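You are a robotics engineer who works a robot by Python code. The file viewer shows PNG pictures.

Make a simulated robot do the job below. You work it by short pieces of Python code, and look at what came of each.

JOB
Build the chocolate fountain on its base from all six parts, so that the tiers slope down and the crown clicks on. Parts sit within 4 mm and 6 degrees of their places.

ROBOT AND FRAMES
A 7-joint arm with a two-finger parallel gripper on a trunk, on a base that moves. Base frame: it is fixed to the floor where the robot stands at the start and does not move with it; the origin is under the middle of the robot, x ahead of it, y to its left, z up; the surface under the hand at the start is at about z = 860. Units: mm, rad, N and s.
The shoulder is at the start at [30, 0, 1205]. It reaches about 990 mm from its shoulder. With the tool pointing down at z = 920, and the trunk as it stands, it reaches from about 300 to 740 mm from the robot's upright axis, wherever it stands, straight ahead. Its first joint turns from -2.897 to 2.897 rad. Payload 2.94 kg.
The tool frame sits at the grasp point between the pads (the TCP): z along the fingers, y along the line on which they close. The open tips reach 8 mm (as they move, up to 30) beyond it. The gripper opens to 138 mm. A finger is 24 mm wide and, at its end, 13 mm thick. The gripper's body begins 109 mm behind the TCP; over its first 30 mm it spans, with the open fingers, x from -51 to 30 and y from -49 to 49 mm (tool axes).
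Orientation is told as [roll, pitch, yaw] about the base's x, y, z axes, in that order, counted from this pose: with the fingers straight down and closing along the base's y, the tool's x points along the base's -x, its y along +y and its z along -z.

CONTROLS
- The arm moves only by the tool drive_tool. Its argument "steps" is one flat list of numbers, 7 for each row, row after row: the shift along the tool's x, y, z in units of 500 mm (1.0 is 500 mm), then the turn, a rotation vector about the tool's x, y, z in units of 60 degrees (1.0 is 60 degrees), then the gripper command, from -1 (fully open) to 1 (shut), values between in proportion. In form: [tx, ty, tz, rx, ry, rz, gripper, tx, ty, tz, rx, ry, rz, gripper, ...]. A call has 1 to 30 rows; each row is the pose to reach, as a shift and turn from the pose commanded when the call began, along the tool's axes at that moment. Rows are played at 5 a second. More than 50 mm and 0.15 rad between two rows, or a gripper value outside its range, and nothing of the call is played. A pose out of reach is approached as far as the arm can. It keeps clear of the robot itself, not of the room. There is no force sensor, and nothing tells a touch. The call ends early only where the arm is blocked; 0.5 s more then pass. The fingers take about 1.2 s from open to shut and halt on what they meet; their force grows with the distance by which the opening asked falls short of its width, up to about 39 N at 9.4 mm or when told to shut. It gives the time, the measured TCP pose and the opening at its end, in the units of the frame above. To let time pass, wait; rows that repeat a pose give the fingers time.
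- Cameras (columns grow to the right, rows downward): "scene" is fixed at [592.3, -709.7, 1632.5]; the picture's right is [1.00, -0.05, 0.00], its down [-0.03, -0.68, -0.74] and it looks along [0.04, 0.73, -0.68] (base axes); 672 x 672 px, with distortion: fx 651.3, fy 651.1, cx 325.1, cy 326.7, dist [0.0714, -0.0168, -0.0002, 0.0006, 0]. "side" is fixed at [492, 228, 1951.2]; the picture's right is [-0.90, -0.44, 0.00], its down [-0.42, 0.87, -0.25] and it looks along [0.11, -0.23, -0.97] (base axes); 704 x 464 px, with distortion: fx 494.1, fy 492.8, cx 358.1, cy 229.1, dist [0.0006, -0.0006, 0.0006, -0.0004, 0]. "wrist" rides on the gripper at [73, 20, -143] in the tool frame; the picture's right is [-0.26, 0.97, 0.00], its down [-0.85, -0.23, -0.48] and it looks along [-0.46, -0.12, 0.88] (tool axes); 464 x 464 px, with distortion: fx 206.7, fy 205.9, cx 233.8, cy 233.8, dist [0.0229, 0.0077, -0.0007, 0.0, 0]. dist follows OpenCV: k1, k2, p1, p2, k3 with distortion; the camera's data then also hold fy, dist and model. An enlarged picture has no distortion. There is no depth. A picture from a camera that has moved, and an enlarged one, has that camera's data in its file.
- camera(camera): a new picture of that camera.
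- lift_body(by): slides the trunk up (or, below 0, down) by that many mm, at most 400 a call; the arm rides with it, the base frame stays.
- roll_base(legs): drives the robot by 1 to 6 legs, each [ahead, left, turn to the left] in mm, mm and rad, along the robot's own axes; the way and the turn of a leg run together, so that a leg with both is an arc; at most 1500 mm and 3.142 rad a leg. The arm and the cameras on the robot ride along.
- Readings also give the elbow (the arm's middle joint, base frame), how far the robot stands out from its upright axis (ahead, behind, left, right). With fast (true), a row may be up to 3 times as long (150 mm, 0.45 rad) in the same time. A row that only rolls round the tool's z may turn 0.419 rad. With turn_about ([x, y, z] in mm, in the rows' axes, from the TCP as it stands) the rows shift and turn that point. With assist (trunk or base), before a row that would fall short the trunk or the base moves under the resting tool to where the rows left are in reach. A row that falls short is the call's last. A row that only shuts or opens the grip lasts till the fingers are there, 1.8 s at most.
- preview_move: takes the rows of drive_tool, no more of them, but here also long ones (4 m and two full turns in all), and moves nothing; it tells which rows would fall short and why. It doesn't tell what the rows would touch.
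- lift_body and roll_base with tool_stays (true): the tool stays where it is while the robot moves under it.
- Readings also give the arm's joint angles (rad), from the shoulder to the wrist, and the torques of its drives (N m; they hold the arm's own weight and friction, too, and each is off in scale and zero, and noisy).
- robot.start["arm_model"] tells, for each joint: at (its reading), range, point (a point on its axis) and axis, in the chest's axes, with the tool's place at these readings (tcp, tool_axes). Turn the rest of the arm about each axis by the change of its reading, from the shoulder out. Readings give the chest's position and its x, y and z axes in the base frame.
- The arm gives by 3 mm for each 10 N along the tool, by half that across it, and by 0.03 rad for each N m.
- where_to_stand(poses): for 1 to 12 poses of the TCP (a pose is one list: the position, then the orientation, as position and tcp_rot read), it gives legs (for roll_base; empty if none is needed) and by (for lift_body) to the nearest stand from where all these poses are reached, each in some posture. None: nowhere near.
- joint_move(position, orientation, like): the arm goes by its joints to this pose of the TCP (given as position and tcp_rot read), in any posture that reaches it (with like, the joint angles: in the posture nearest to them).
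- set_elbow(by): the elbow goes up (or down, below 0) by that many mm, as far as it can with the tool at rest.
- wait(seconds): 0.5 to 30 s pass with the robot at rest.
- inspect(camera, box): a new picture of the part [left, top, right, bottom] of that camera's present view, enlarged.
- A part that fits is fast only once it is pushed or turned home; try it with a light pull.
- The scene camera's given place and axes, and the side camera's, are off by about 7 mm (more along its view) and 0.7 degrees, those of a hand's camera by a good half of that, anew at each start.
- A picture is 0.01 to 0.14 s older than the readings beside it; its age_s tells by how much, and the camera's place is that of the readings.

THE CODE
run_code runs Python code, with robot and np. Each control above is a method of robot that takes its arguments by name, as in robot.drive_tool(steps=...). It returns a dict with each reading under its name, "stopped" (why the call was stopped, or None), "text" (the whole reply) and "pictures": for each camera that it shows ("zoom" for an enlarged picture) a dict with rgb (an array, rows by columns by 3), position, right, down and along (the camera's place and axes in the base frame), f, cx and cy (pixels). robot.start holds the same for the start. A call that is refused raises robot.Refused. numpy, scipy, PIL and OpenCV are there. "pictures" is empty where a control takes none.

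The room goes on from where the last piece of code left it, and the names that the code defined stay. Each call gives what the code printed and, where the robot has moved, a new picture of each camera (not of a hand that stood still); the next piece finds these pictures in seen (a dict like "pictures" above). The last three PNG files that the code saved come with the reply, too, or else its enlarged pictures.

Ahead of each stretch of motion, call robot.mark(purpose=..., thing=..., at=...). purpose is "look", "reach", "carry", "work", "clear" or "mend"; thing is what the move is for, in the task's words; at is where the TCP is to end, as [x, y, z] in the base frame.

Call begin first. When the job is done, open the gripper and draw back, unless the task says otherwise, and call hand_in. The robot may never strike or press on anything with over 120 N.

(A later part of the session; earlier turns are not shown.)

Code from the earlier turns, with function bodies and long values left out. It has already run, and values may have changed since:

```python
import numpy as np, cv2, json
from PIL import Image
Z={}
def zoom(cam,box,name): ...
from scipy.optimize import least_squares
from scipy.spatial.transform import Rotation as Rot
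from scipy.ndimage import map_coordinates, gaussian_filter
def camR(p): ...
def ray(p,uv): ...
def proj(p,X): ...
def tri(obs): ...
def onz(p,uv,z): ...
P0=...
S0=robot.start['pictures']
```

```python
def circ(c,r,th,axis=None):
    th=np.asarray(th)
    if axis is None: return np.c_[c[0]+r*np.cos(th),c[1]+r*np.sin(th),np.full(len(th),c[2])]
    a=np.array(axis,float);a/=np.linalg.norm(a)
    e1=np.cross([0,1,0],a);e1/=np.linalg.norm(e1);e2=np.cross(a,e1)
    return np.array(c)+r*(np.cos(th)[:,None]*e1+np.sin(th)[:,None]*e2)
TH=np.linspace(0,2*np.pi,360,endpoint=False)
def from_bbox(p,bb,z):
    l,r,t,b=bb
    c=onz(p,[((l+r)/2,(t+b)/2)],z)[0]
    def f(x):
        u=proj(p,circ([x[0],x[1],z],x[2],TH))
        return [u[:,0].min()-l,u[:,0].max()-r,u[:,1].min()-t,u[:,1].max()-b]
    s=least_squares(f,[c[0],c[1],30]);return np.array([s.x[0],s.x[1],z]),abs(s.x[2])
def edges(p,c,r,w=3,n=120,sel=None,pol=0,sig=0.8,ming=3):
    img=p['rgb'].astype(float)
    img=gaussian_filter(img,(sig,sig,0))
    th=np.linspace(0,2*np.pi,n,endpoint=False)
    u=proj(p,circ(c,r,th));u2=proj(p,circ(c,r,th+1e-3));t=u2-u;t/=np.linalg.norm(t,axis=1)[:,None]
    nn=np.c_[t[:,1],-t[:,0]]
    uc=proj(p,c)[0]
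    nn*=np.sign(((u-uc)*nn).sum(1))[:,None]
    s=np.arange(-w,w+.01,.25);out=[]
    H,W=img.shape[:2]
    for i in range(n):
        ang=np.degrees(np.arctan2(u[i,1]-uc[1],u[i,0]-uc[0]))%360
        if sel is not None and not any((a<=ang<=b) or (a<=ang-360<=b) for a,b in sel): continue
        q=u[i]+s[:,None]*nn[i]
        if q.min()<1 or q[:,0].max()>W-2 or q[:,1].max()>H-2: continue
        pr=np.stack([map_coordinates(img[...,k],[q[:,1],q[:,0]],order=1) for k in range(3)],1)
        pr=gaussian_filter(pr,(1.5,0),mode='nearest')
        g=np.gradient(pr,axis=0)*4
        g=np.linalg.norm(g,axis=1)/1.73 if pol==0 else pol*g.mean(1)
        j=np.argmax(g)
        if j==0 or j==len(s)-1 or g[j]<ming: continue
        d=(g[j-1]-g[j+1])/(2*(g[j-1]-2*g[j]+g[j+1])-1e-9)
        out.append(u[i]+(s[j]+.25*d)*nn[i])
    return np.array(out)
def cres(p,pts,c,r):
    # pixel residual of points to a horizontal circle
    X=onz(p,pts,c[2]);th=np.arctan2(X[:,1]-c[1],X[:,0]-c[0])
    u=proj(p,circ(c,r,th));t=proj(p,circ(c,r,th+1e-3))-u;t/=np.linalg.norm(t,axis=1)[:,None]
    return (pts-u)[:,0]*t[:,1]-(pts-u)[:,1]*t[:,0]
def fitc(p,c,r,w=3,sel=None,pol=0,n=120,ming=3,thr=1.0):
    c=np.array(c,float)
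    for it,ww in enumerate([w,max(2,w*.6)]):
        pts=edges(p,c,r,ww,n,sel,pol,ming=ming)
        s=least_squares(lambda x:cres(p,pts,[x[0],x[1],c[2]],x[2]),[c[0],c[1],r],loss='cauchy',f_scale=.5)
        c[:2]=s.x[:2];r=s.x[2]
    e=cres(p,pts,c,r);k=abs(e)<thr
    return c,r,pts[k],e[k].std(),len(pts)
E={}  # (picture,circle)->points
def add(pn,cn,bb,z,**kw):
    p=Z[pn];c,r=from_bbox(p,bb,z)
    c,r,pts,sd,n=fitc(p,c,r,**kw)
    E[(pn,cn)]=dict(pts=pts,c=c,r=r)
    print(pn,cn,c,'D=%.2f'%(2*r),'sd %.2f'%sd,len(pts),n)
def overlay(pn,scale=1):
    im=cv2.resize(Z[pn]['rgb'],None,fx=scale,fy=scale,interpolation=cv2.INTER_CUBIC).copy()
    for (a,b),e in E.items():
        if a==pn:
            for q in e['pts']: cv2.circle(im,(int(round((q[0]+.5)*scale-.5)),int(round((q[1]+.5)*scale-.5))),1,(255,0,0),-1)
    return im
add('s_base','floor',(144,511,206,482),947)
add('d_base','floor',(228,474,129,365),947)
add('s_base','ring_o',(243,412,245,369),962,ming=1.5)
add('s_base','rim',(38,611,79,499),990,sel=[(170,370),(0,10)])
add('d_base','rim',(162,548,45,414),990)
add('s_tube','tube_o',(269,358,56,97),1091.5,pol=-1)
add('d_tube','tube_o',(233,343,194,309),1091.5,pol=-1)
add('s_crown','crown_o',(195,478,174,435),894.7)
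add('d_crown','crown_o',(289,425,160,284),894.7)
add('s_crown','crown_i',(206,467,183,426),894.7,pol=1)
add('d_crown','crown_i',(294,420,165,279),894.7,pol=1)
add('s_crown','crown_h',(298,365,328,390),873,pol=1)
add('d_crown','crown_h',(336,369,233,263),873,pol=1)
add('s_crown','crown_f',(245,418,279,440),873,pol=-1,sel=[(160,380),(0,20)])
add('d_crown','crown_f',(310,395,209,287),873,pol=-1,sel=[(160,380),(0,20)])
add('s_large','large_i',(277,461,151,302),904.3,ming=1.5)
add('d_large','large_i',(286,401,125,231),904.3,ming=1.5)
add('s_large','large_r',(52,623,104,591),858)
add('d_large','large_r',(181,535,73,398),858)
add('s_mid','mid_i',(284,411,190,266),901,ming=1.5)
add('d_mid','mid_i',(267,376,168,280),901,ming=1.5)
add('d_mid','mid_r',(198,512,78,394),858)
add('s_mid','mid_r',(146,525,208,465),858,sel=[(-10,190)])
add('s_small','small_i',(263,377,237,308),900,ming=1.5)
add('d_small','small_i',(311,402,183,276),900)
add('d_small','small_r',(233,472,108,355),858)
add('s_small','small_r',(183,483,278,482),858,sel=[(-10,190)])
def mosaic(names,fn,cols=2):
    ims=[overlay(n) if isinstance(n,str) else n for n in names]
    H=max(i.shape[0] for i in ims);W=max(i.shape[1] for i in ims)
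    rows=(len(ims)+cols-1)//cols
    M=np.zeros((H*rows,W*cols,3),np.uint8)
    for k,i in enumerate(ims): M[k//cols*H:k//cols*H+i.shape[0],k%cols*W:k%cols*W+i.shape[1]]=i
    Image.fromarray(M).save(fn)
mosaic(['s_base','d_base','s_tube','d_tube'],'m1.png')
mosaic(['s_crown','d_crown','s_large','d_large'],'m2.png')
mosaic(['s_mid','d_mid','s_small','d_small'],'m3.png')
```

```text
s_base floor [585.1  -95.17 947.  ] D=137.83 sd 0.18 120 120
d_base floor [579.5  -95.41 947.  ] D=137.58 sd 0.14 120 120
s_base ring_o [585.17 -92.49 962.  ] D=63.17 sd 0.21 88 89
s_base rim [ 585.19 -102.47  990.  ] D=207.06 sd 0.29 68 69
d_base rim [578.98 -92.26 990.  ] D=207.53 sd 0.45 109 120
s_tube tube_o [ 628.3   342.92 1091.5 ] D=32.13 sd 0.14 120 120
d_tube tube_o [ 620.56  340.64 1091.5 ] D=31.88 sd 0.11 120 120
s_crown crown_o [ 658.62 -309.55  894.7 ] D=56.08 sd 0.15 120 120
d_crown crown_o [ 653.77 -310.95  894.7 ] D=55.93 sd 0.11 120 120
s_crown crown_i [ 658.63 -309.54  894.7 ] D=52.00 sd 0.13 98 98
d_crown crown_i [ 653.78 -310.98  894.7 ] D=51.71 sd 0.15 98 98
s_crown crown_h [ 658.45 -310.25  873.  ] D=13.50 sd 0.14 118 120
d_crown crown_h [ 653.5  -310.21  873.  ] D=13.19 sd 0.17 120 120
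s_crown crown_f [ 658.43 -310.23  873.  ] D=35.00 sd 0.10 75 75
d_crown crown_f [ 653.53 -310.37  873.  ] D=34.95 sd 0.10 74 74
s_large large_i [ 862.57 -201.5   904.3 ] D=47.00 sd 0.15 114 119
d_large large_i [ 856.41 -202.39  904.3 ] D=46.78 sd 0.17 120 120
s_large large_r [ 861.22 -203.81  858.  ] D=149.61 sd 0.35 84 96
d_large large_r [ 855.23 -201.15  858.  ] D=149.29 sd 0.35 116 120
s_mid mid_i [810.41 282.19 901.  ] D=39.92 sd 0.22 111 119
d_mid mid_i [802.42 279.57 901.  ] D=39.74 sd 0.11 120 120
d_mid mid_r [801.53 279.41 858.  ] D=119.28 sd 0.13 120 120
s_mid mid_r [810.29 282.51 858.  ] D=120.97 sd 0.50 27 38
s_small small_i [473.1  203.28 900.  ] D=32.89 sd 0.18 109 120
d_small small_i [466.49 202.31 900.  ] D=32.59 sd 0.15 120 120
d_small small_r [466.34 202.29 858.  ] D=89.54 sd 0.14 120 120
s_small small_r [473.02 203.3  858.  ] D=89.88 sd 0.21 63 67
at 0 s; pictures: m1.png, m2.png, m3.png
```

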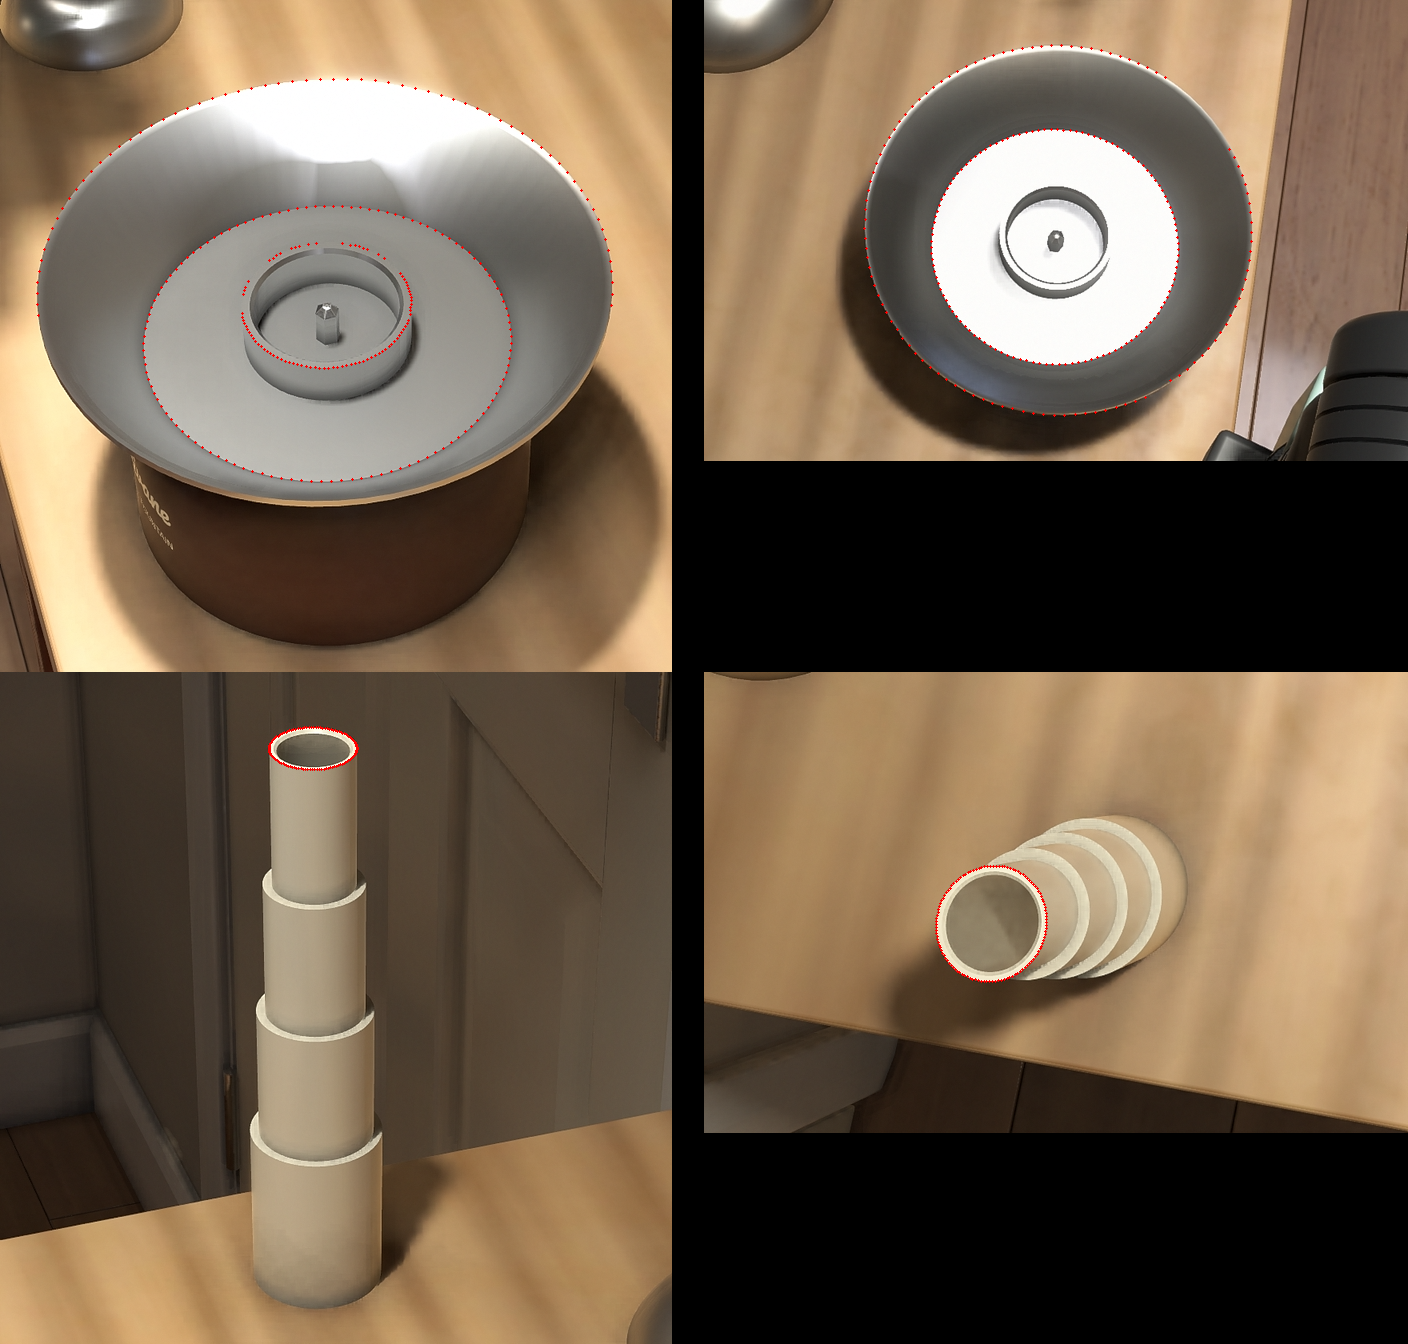

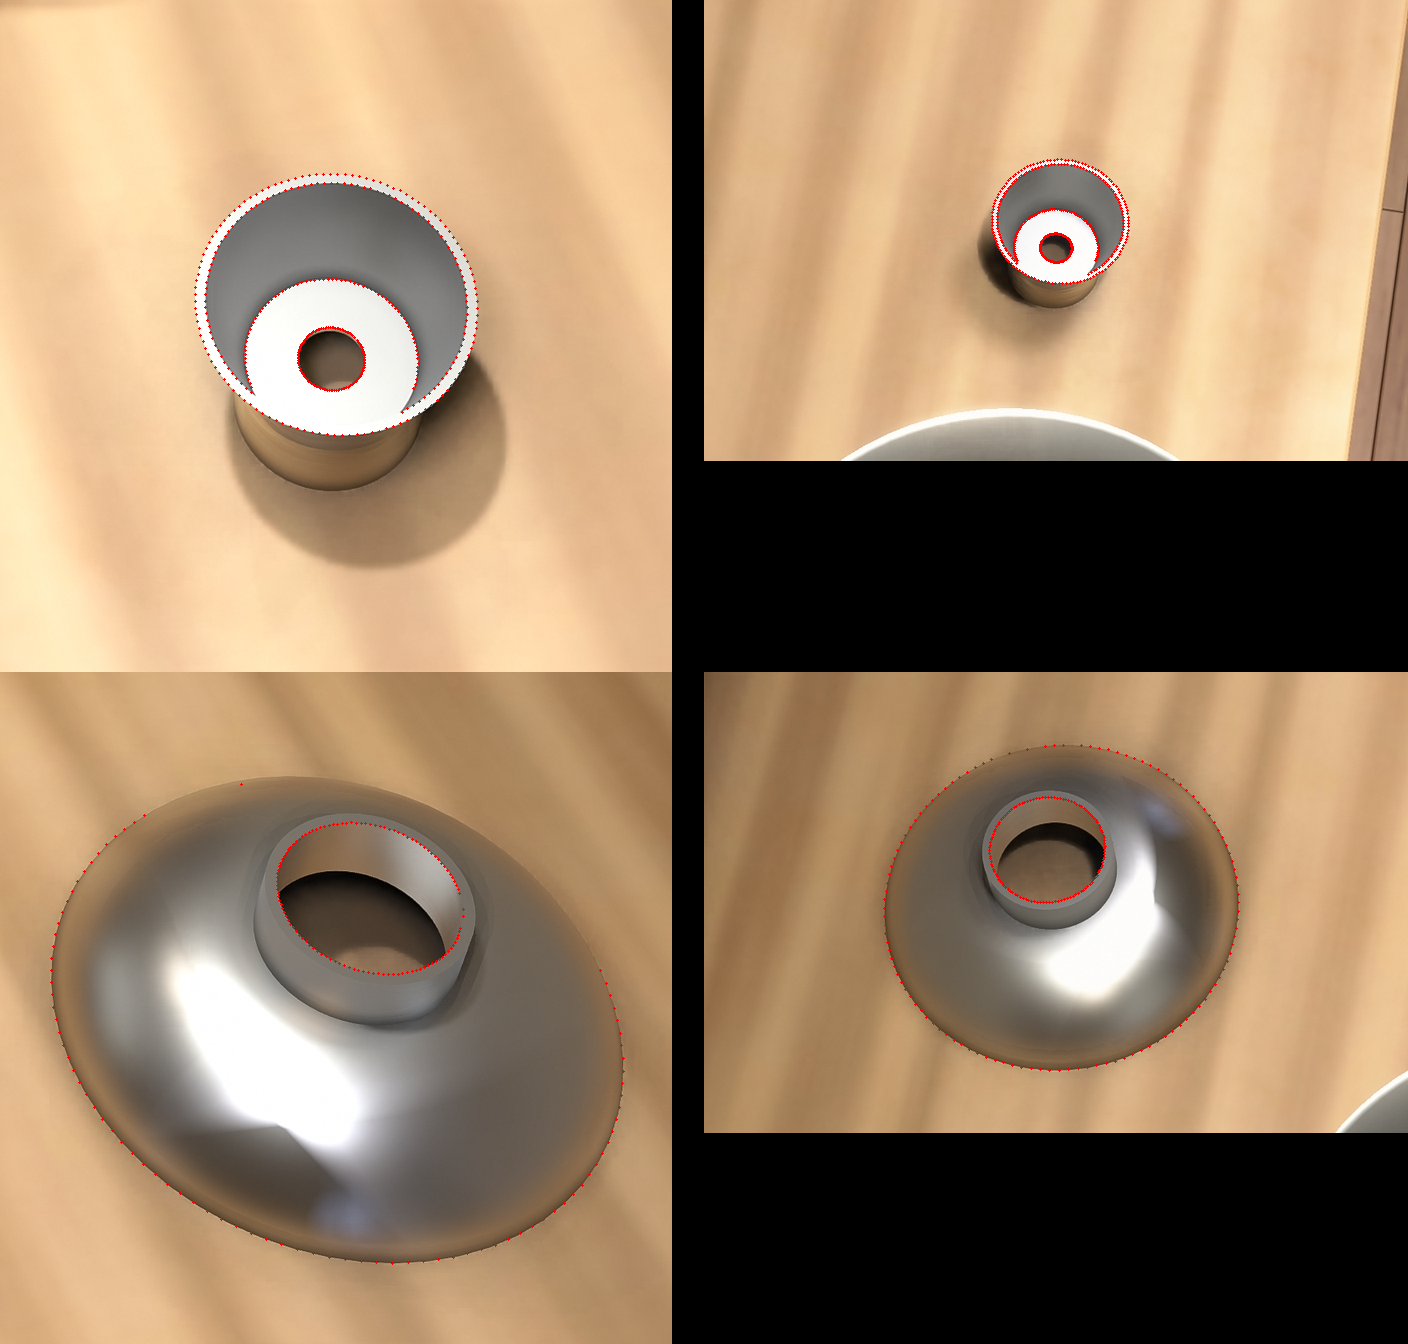

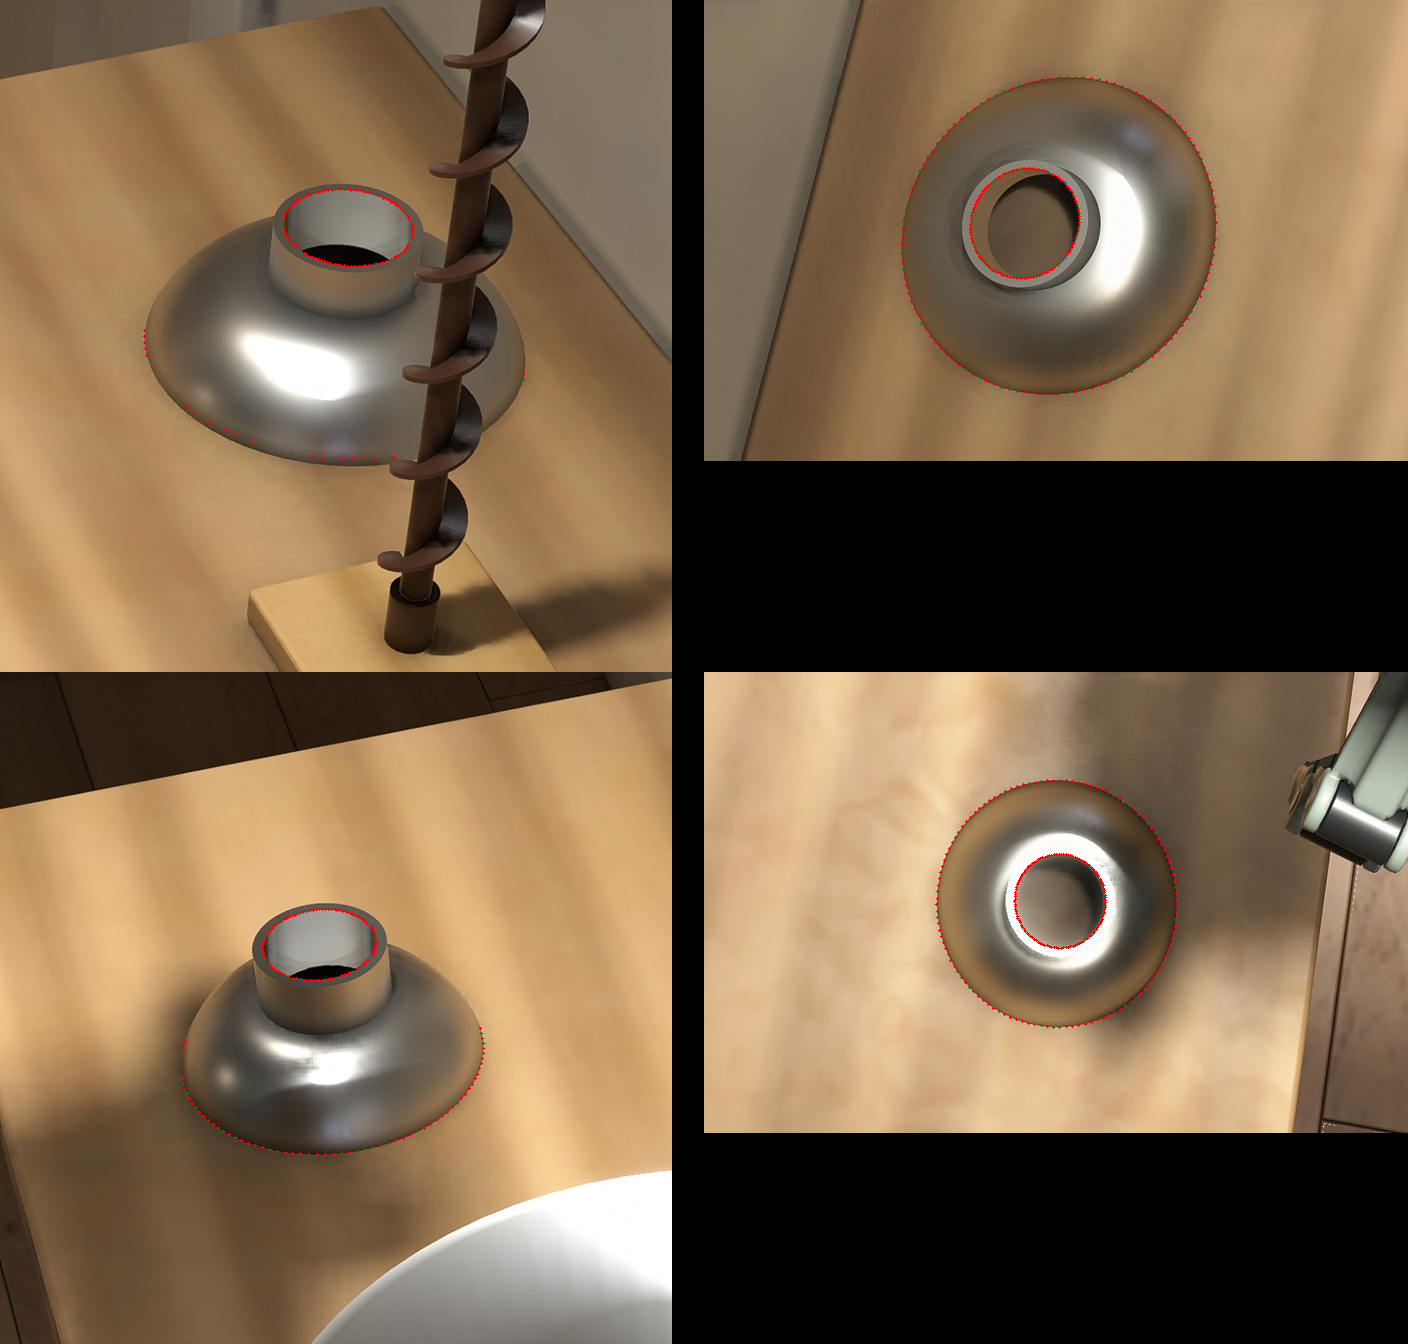

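```python
def qz(cam,box,name):
    r=robot.inspect(camera=cam,box=[int(round(b)) for b in box])
    p=r['pictures']['zoom'];p['cam']=cam;p['tcp']=cur()
    Z[name]=p;return p
STATE={'r':robot.start}
def cur():
    r=STATE['r'];return (np.array(r['position'],float),np.array(r['tcp_rot'],float))
for k,p in Z.items():
    p['cam']={'s':'scene','d':'side','w':'wrist'}[k[0]];p['tcp']=cur()
qz('scene',[268,355,328,415],'s_ring')
qz('scene',[397,280,457,340],'s_augb')
qz('scene',[410,180,470,240],'s_augt')
qz('side',[363,173,413,223],'d_ring')
mosaic(['s_ring','d_ring','s_augb','s_augt'],'m1.png')
qz('wrist',[260,125,340,205],'w_small')
qz('wrist',[300,238,380,318],'w_mid')
qz('wrist',[147,280,227,360],'w_large')
qz('wrist',[248,270,338,360],'w_aug')
mosaic(['w_small','w_mid','w_large','w_aug'],'m2.png')
```

```text
at 0 s; pictures: m1.png, m2.png
```

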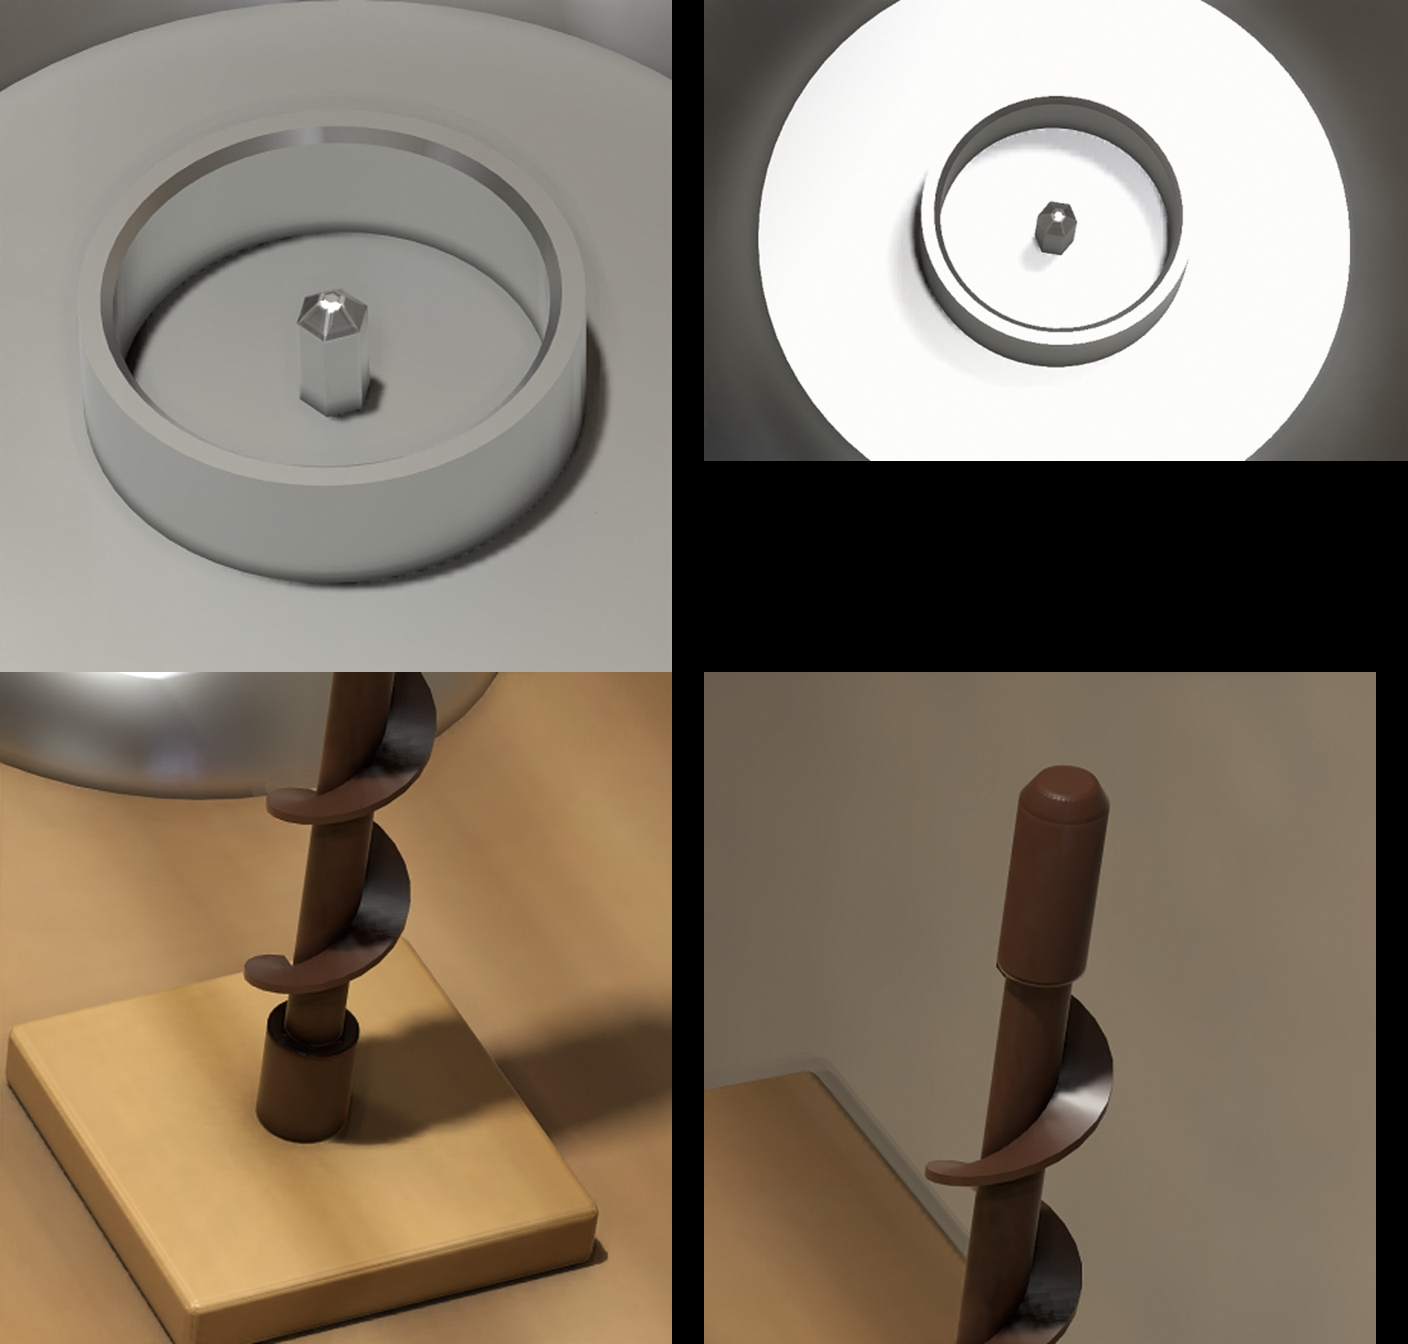

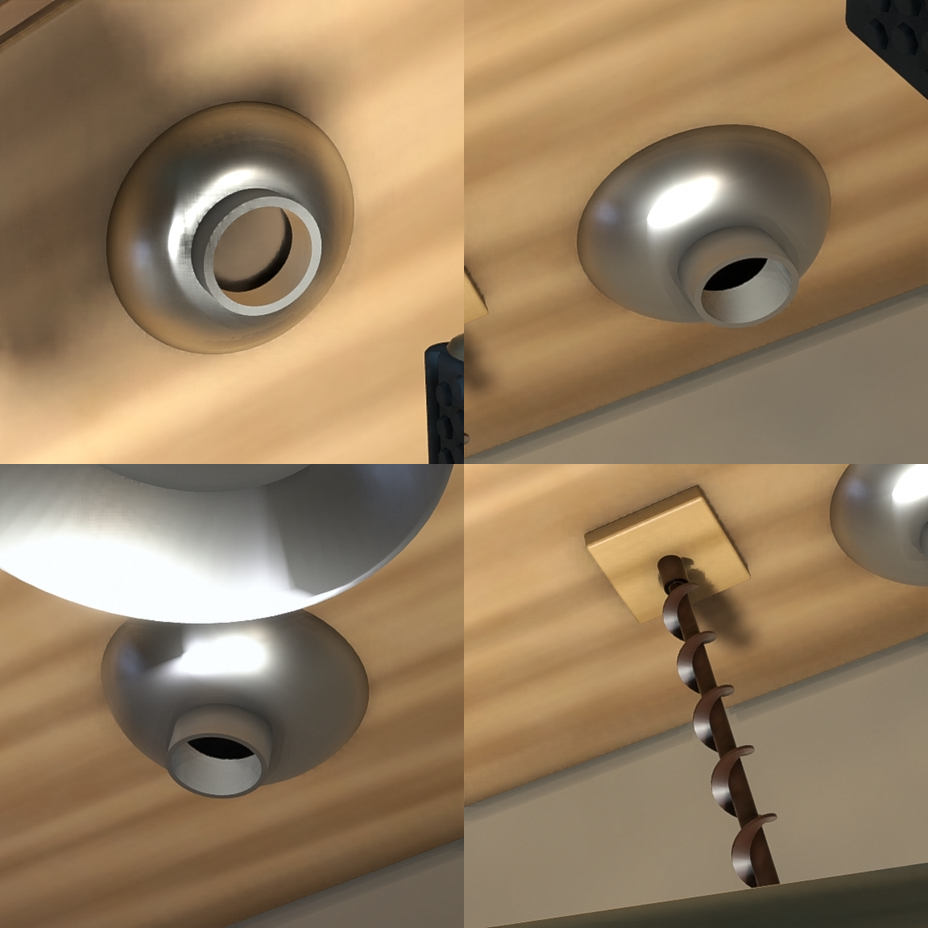

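```python
add('s_ring','ring_o',(79,587,111,486),962,ming=.7,w=4,sel=[(-10,190)])
add('s_ring','ring_ch',(101,562,126,467),962,ming=1,w=4,pol=1)
add('d_ring','ring_ch',(231,479,96,332),962,pol=1)
add('s_ring','ring_b',(85,586,210,583),946,ming=1,w=4,sel=[(20,160)])
add('w_small','small_i',(214,311,206,306),900,ming=2)
add('w_small','small_r',(107,354,101,354),858,ming=2)
add('w_mid','mid_i',(237,328,256,323),901,ming=2)
add('w_mid','mid_r',(113,367,124,324),858,ming=2,sel=[(130,375),(0,15)])
add('w_large','large_i',(174,263,272,330),904,ming=2)
add('w_base','floor',(92,299,111,280),946,ming=1,sel=[(230,360),(0,140)])
mosaic(['s_ring','d_ring'],'m1.png')
mosaic(['w_small','w_mid','w_large','w_base'],'m2.png')
```

```text
s_ring ring_o [585.23 -92.57 962.  ] D=63.15 sd 0.25 65 69
s_ring ring_ch [585.21 -92.58 962.  ] D=57.33 sd 0.30 118 118
d_ring ring_ch [579.68 -96.36 962.  ] D=56.98 sd 0.15 120 120
s_ring ring_b [584.9  -94.73 946.  ] D=62.09 sd 0.35 32 43
w_small small_i [459.57 212.54 900.  ] D=33.59 sd 0.18 119 120
w_small small_r [459.37 212.76 858.  ] D=91.93 sd 0.34 120 120
w_mid mid_i [807.09 291.58 901.  ] D=40.92 sd 0.25 109 118
w_mid mid_r [802.88 290.13 858.  ] D=122.40 sd 0.27 75 81
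w_large large_i [ 857.29 -203.38  904.  ] D=47.76 sd 0.19 120 120
w_base floor [574.41 -93.9  946.  ] D=140.79 sd 0.18 83 85
at 0 s; pictures: m1.png, m2.png
```

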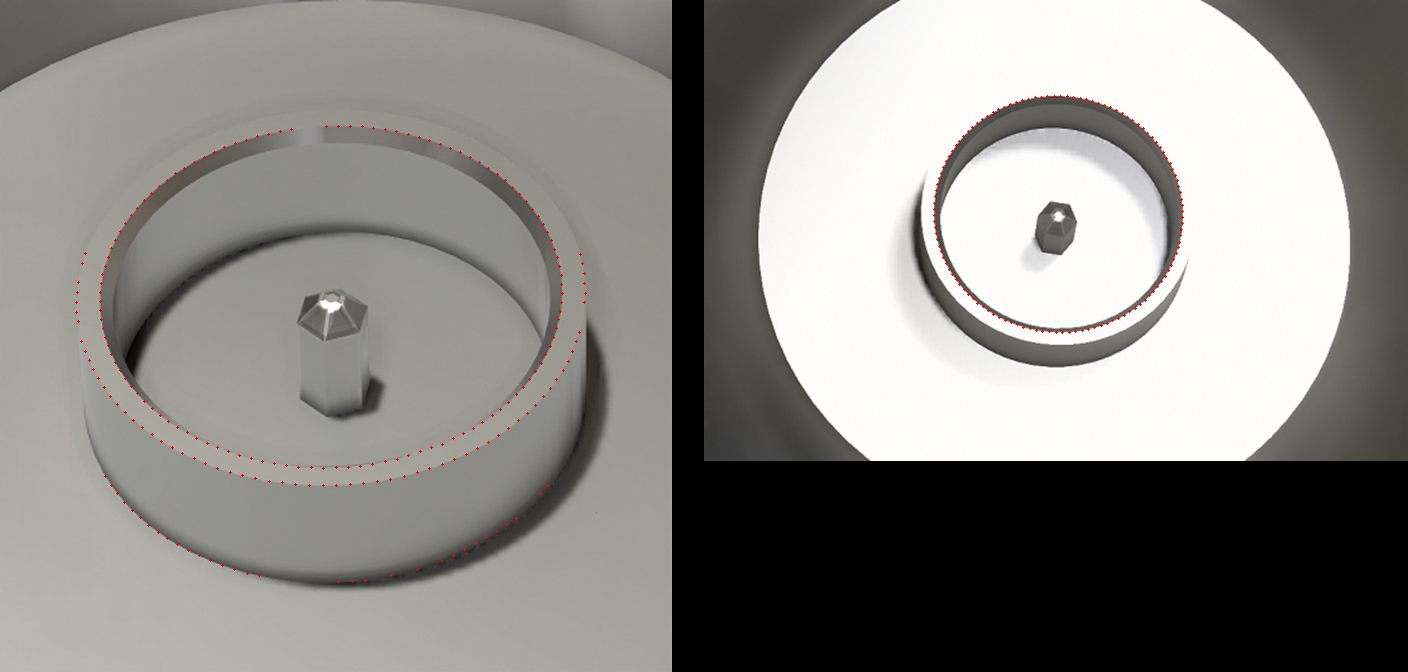

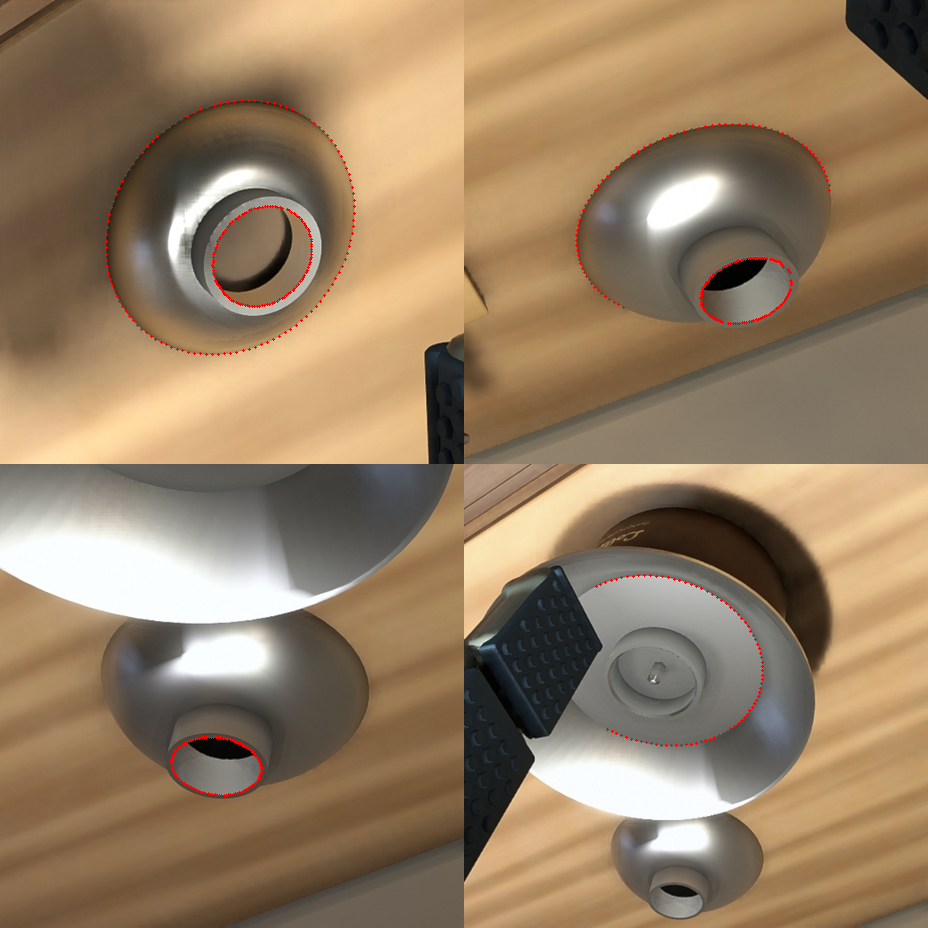

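```python
# tube steps
add('d_tube','st3',(255,386,176,308),1037,pol=-1,sel=[(-100,40)])
add('d_tube','st2',(277,423,160,306),985,pol=-1,sel=[(-100,40)])
add('d_tube','st1',(298,458,146,306),930,pol=-1,sel=[(-100,40)])
add('s_tube','st3',(262,366,187,238),1037,pol=-1,sel=[(-10,190)],w=4)
add('s_tube','st2',(256,375,309,370),985,pol=-1,sel=[(-10,190)],w=4)
add('s_tube','st1',(250,383,424,495),930,pol=-1,sel=[(-10,190)],w=4)
add('s_tube','tube_b',(254,381,562,636),858,sel=[(10,170)],w=4,ming=1.5)
add('d_tube','tube_b',(330,483,143,296),858,sel=[(-40,40)],w=4,ming=1.5)
add('d_tube','tube_ch',(239,337,200,303),1091,pol=-1*-1,w=2)
OBJ={'floor':'base','ring_ch':'base','rim':'base','tube_o':'tube','st1':'tube','st2':'tube','st3':'tube','tube_b':'tube','crown_o':'crown','crown_i':'crown','crown_f':'crown',
'large_i':'large','large_r':'large','mid_i':'mid','mid_r':'mid','small_i':'small','small_r':'small'}
SKIP={('s_mid','mid_r'),('s_large','large_r'),('d_base','rim'),('s_base','rim'),('d_tube','tube_b'),('w_mid','mid_r')}
CAL={c:np.zeros(6) for c in ['scene','side','wrist']}
def corr(p,x=None,dp=None):
    if x is None: x=CAL[p['cam']]
    R=camR(p);R2=Rot.from_rotvec(x[:3]).as_matrix()@R
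    q=dict(p);q['position']=p['position']+R.T@x[3:]
    if dp is not None:
        D=Rot.from_rotvec(dp[:3]).as_matrix();t=p['tcp'][0]
        R2=R2@D.T;q['position']=t+D@(q['position']-t)+dp[3:]
    q['right'],q['down'],q['along']=R2
    return q
R0=np.diag([-1.,1,-1])
def rpy2R(r): return Rot.from_euler('xyz',r).as_matrix()@R0
def R2rpy(R): return Rot.from_matrix(R@R0.T).as_euler('xyz')
PT=[]   # (picture, point name, uv, 'tool'|'world')
PT0={}
def BA(verbose=True):
    global SOL
    keys=[k for k in E if k[1] in OBJ and k not in SKIP]
    par={}
    for c in CAL: par['cam',c]=CAL[c].copy()
    for k in keys:
        par.setdefault(('xy',OBJ[k[1]]),E[k]['c'][:2].copy())
        par.setdefault(('zr',k[1]),np.array([E[k]['c'][2],E[k]['r']]))
    pid=lambda p:tuple(np.round(np.r_[p['tcp'][0],p['tcp'][1]],4))
    for k in keys:
        if Z[k[0]]['cam']=='wrist': par.setdefault(('dp',pid(Z[k[0]])),np.zeros(6))
    for pn,n,uv,kind in PT:
        par.setdefault(('pt',n),np.array(PT0[n],float))
        if kind=='tool' or Z[pn]['cam']=='wrist': par.setdefault(('dp',pid(Z[pn])),np.zeros(6))
    names=list(par);idx={};i=0
    for n in names: idx[n]=slice(i,i+len(par[n]));i+=len(par[n])
    x0=np.concatenate([par[n] for n in names])
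    sc=np.ones(len(x0))
    for n in names:
        if n[0] in('cam','dp'): sc[idx[n]][:3]=1e-3
    PR={'scene':np.array([.007]*3+[4,4,7]),'side':np.array([.007]*3+[4,4,7]),'wrist':np.array([.004]*3+[2.3,2.3,4])}
    def getcam(x,pn):
        p=Z[pn];return corr(p,x[idx['cam',p['cam']]],x[idx['dp',pid(p)]] if p['cam']=='wrist' else None)
    def f(x,rep=False):
        out=[]
        for k in keys:
            q=getcam(x,k[0]);z,r=x[idx['zr',k[1]]];c=np.r_[x[idx['xy',OBJ[k[1]]]],z]
            pts=E[k]['pts'][::3]
            e=cres(q,pts,c,r)
            if rep: print(k,'mean %.2f sd %.2f'%(e.mean(),e.std()))
            out.append((e-e.mean())/.3*np.sqrt(10/len(e)));out.append([e.mean()/.35])
        for pn,n,uv,kind in PT:
            q=getcam(x,pn);X=x[idx['pt',n]]
            if kind=='tool':
                p=Z[pn];dp=x[idx['dp',pid(p)]]
                X=p['tcp'][0]+dp[3:]+Rot.from_rotvec(dp[:3]).as_matrix()@rpy2R(p['tcp'][1])@X
            e=proj(q,X)[0]-uv
            if rep: print(pn,n,e)
            out.append(e/.6)
        for n in names:
            if n[0]=='cam': out.append(x[idx[n]]/PR[n[1]])
            if n[0]=='dp': out.append(x[idx[n]]/np.array([.001]*3+[.35]*3))
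            if n[0]=='pt': out.append((x[idx[n]]-PT0[n[1]])/50)
        zz=lambda n:x[idx['zr',n]][0]
        out.append([(zz('small_r')-zz('mid_r'))/.4,(zz('small_r')-zz('large_r'))/.4,(zz('small_r')-zz('tube_b')-.5)/.8,(zz('crown_o')-zz('crown_i'))/.1])
        out.append(EXTRA(x,idx))
        return np.concatenate(out)
    s=least_squares(f,x0,x_scale=sc,loss='soft_l1',f_scale=2)
    C=np.linalg.inv(s.jac.T@s.jac);sd=np.sqrt(np.diag(C))
    SOL={n:s.x[idx[n]] for n in names}
    for c in CAL: CAL[c]=SOL['cam',c].copy()
    if verbose>1: f(s.x,True)
    print('cost',s.cost)
    for n in names:
        v=SOL[n]/sc[idx[n]];
        if n[0]=='zr': print(n,'z %.2f D %.2f'%(v[0],2*v[1]),sd[idx[n]])
        else: print(n if n[0]!='dp' else ('dp',n[1][:3]),v,sd[idx[n]]/sc[idx[n]])
EXTRA=lambda x,idx:[]
BA(2)
mosaic(['s_tube','d_tube'],'m1.png')
```

```text
d_tube st3 [ 620.39  340.59 1037.  ] D=38.82 sd 0.19 45 46
d_tube st2 [619.83 340.19 985.  ] D=45.49 sd 0.16 45 46
d_tube st1 [619.86 340.31 930.  ] D=52.73 sd 0.13 46 46
s_tube st3 [ 628.13  342.1  1037.  ] D=39.11 sd 0.12 68 68
s_tube st2 [627.8  337.33 985.  ] D=45.88 sd 0.14 67 67
s_tube st1 [627.67 337.83 930.  ] D=52.88 sd 0.12 65 65
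s_tube tube_b [627.55 340.81 858.  ] D=52.77 sd 0.12 47 49
d_tube tube_b [620.61 340.97 858.  ] D=52.36 sd 0.18 25 25
d_tube tube_ch [ 620.    340.42 1091.  ] D=27.59 sd 0.38 100 120
('s_base', 'floor') mean 0.06 sd 0.14
('d_base', 'floor') mean -0.15 sd 0.17
('s_tube', 'tube_o') mean -0.12 sd 0.12
('d_tube', 'tube_o') mean -0.04 sd 0.12
('s_crown', 'crown_o') mean 0.02 sd 0.11
('d_crown', 'crown_o') mean -0.05 sd 0.13
('s_crown', 'crown_i') mean -0.03 sd 0.11
('d_crown', 'crown_i') mean 0.05 sd 0.16
('s_crown', 'crown_f') mean 0.05 sd 0.10
('d_crown', 'crown_f') mean -0.09 sd 0.13
('s_large', 'large_i') mean -0.09 sd 0.14
('d_large', 'large_i') mean 0.03 sd 0.25
('d_large', 'large_r') mean -0.13 sd 0.38
('s_mid', 'mid_i') mean -0.02 sd 0.20
('d_mid', 'mid_i') mean 0.02 sd 0.13
('d_mid', 'mid_r') mean -0.01 sd 0.12
('s_small', 'small_i') mean -0.07 sd 0.15
('d_small', 'small_i') mean 0.21 sd 0.15
('d_small', 'small_r') mean 0.05 sd 0.16
('s_small', 'small_r') mean -0.11 sd 0.34
('s_ring', 'ring_ch') mean -0.12 sd 0.25
('d_ring', 'ring_ch') mean 0.06 sd 0.18
('w_small', 'small_i') mean -0.05 sd 0.20
('w_small', 'small_r') mean -0.31 sd 0.33
('w_mid', 'mid_i') mean 0.10 sd 0.24
('w_large', 'large_i') mean 0.03 sd 0.12
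('w_base', 'floor') mean 0.07 sd 0.21
('d_tube', 'st3') mean 0.12 sd 0.14
('d_tube', 'st2') mean 0.08 sd 0.21
('d_tube', 'st1') mean 0.05 sd 0.13
('s_tube', 'st3') mean -0.08 sd 0.13
('s_tube', 'st2') mean -0.10 sd 0.13
('s_tube', 'st1') mean -0.07 sd 0.11
('s_tube', 'tube_b') mean 0.00 sd 0.15
cost 70.64209327197128
('cam', 'scene') [ 0.43  0.41  4.32 -6.51 -0.74 -3.12] [0.59 2.4  2.22 3.61 3.34 5.47]
('cam', 'side') [-0.48  2.26 -1.36  1.98  2.91 -8.24] [0.37 0.89 3.15 2.5  2.16 5.56]
('cam', 'wrist') [ 3.2   3.76  5.97  0.05  2.25 10.98] [1.09 1.84 2.96 1.96 2.28 3.73]
('xy', 'base') [578.52 -94.  ] [2.64 2.13]
('zr', 'floor') z 945.90 D 138.55 [4.26 0.46]
('xy', 'tube') [619.99 345.68] [2.9  3.05]
('zr', 'tube_o') z 1091.39 D 32.15 [3.82 0.13]
('xy', 'crown') [ 653.04 -310.17] [3.02 2.92]
('zr', 'crown_o') z 895.39 D 56.25 [4.45 0.19]
('zr', 'crown_i') z 895.41 D 52.11 [4.45 0.18]
('zr', 'crown_f') z 872.31 D 35.17 [4.55 0.13]
('xy', 'large') [ 857.12 -201.16] [3.71 2.77]
('zr', 'large_i') z 905.53 D 47.07 [4.41 0.17]
('zr', 'large_r') z 855.61 D 150.63 [4.63 0.51]
('xy', 'mid') [803.38 283.97] [3.47 3.  ]
('zr', 'mid_i') z 901.52 D 40.06 [4.46 0.15]
('zr', 'mid_r') z 855.43 D 120.47 [4.64 0.41]
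('xy', 'small') [464.96 206.35] [2.55 2.37]
('zr', 'small_i') z 897.50 D 33.04 [4.46 0.13]
('zr', 'small_r') z 855.35 D 90.38 [4.64 0.3 ]
('zr', 'ring_ch') z 963.79 D 57.33 [4.19 0.19]
('zr', 'st3') z 1036.15 D 39.18 [3.98 0.15]
('zr', 'st2') z 980.93 D 46.17 [4.16 0.18]
('zr', 'st1') z 925.71 D 53.24 [4.36 0.2 ]
('zr', 'tube_b') z 855.29 D 53.20 [4.65 0.27]
('dp', (np.float64(413.0), np.float64(77.4), np.float64(1185.3))) [-0.36 -0.04  0.16  0.06 -0.02 -0.02] [1.   0.98 0.99 0.35 0.35 0.35]
at 0 s; pictures: m1.png
```

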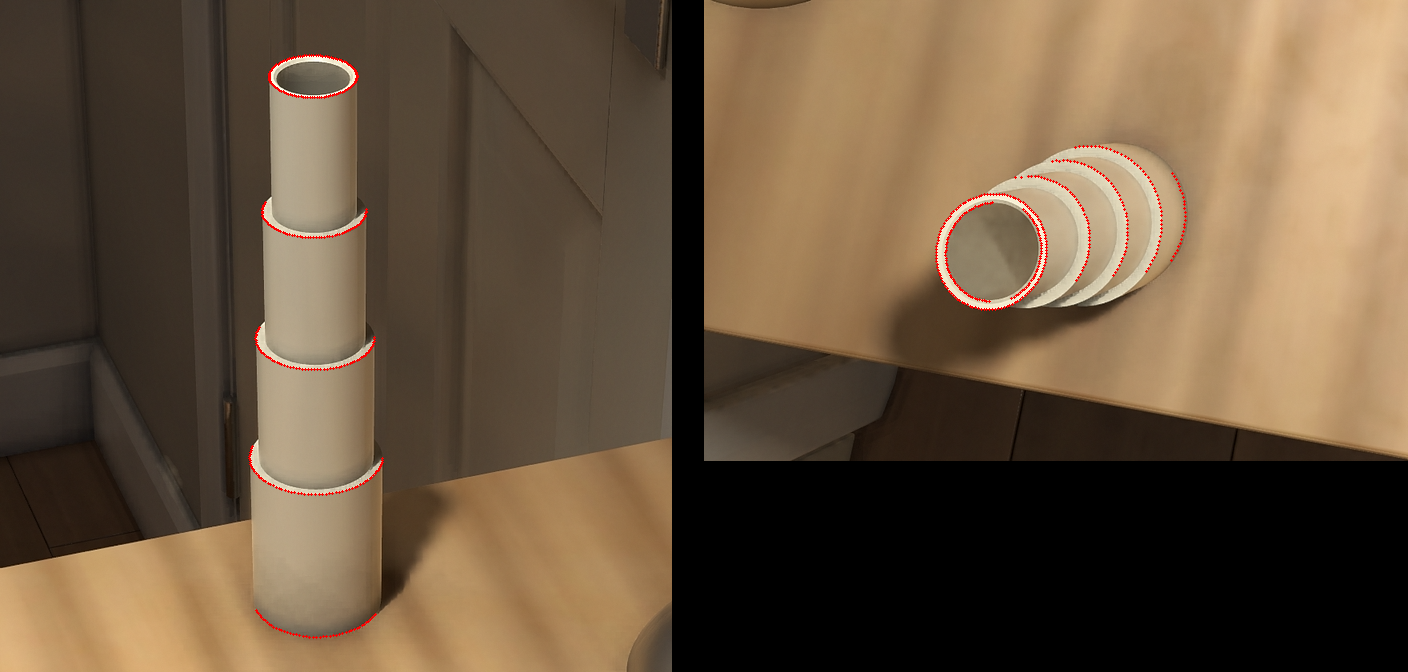

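```python
qz('wrist',[100,215,180,295],'w_fl')
qz('wrist',[315,170,395,250],'w_fr')
qz('scene',[105,40,195,130],'s_h0')
qz('scene',[120,130,210,220],'s_f0')
qz('side',[402,300,462,360],'d_f0')
mosaic([cv2.resize(Z[n]['rgb'],None,fx=2,fy=2,interpolation=cv2.INTER_CUBIC) for n in ['w_fl','w_fr']],'m1.png')
mosaic(['s_h0','s_f0','d_f0'],'m2.png')
def toolpts(p,X):
    return p['tcp'][0]+np.atleast_2d(X)@rpy2R(p['tcp'][1]).T
for n,s in (('w_fl',-1),('w_fr',1),('s_f0',1),('s_f0',-1)):
    X=[[12,s*69,8],[-12,s*69,8],[12,s*69,-30],[-12,s*69,-30]]
    print(n,proj(Z[n],toolpts(Z[n],X))*(2 if n[0]=='w' else 1),proj(corr(Z[n]),toolpts(Z[n],X))*(2 if n[0]=='w' else 1),sep='\n')
```

```text
w_fl
[[554.39 225.48]
 [697.55 494.22]
 [311.93 543.74]
 [505.47 849.51]]
[[496.55 178.25]
 [651.53 466.89]
 [214.38 512.91]
 [429.71 844.74]]
w_fr
[[ 62.13 249.32]
 [ 88.05 581.02]
 [337.27 475.96]
 [346.62 873.5 ]]
[[152.85 170.61]
 [172.59 532.68]
 [478.87 399.18]
 [473.93 841.36]]
s_f0
[[295.95 213.95]
 [423.34 210.75]
 [260.52  26.79]
 [391.58  23.69]]
[[341.71 214.78]
 [468.64 212.13]
 [308.28  28.34]
 [438.85  25.78]]
s_f0
[[185.56 613.7 ]
 [328.61 609.7 ]
 [142.13 415.78]
 [289.81 411.87]]
[[234.73 613.61]
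 [377.2  610.22]
 [193.69 416.51]
 [340.76 413.22]]
at 0 s; pictures: m1.png, m2.png
```

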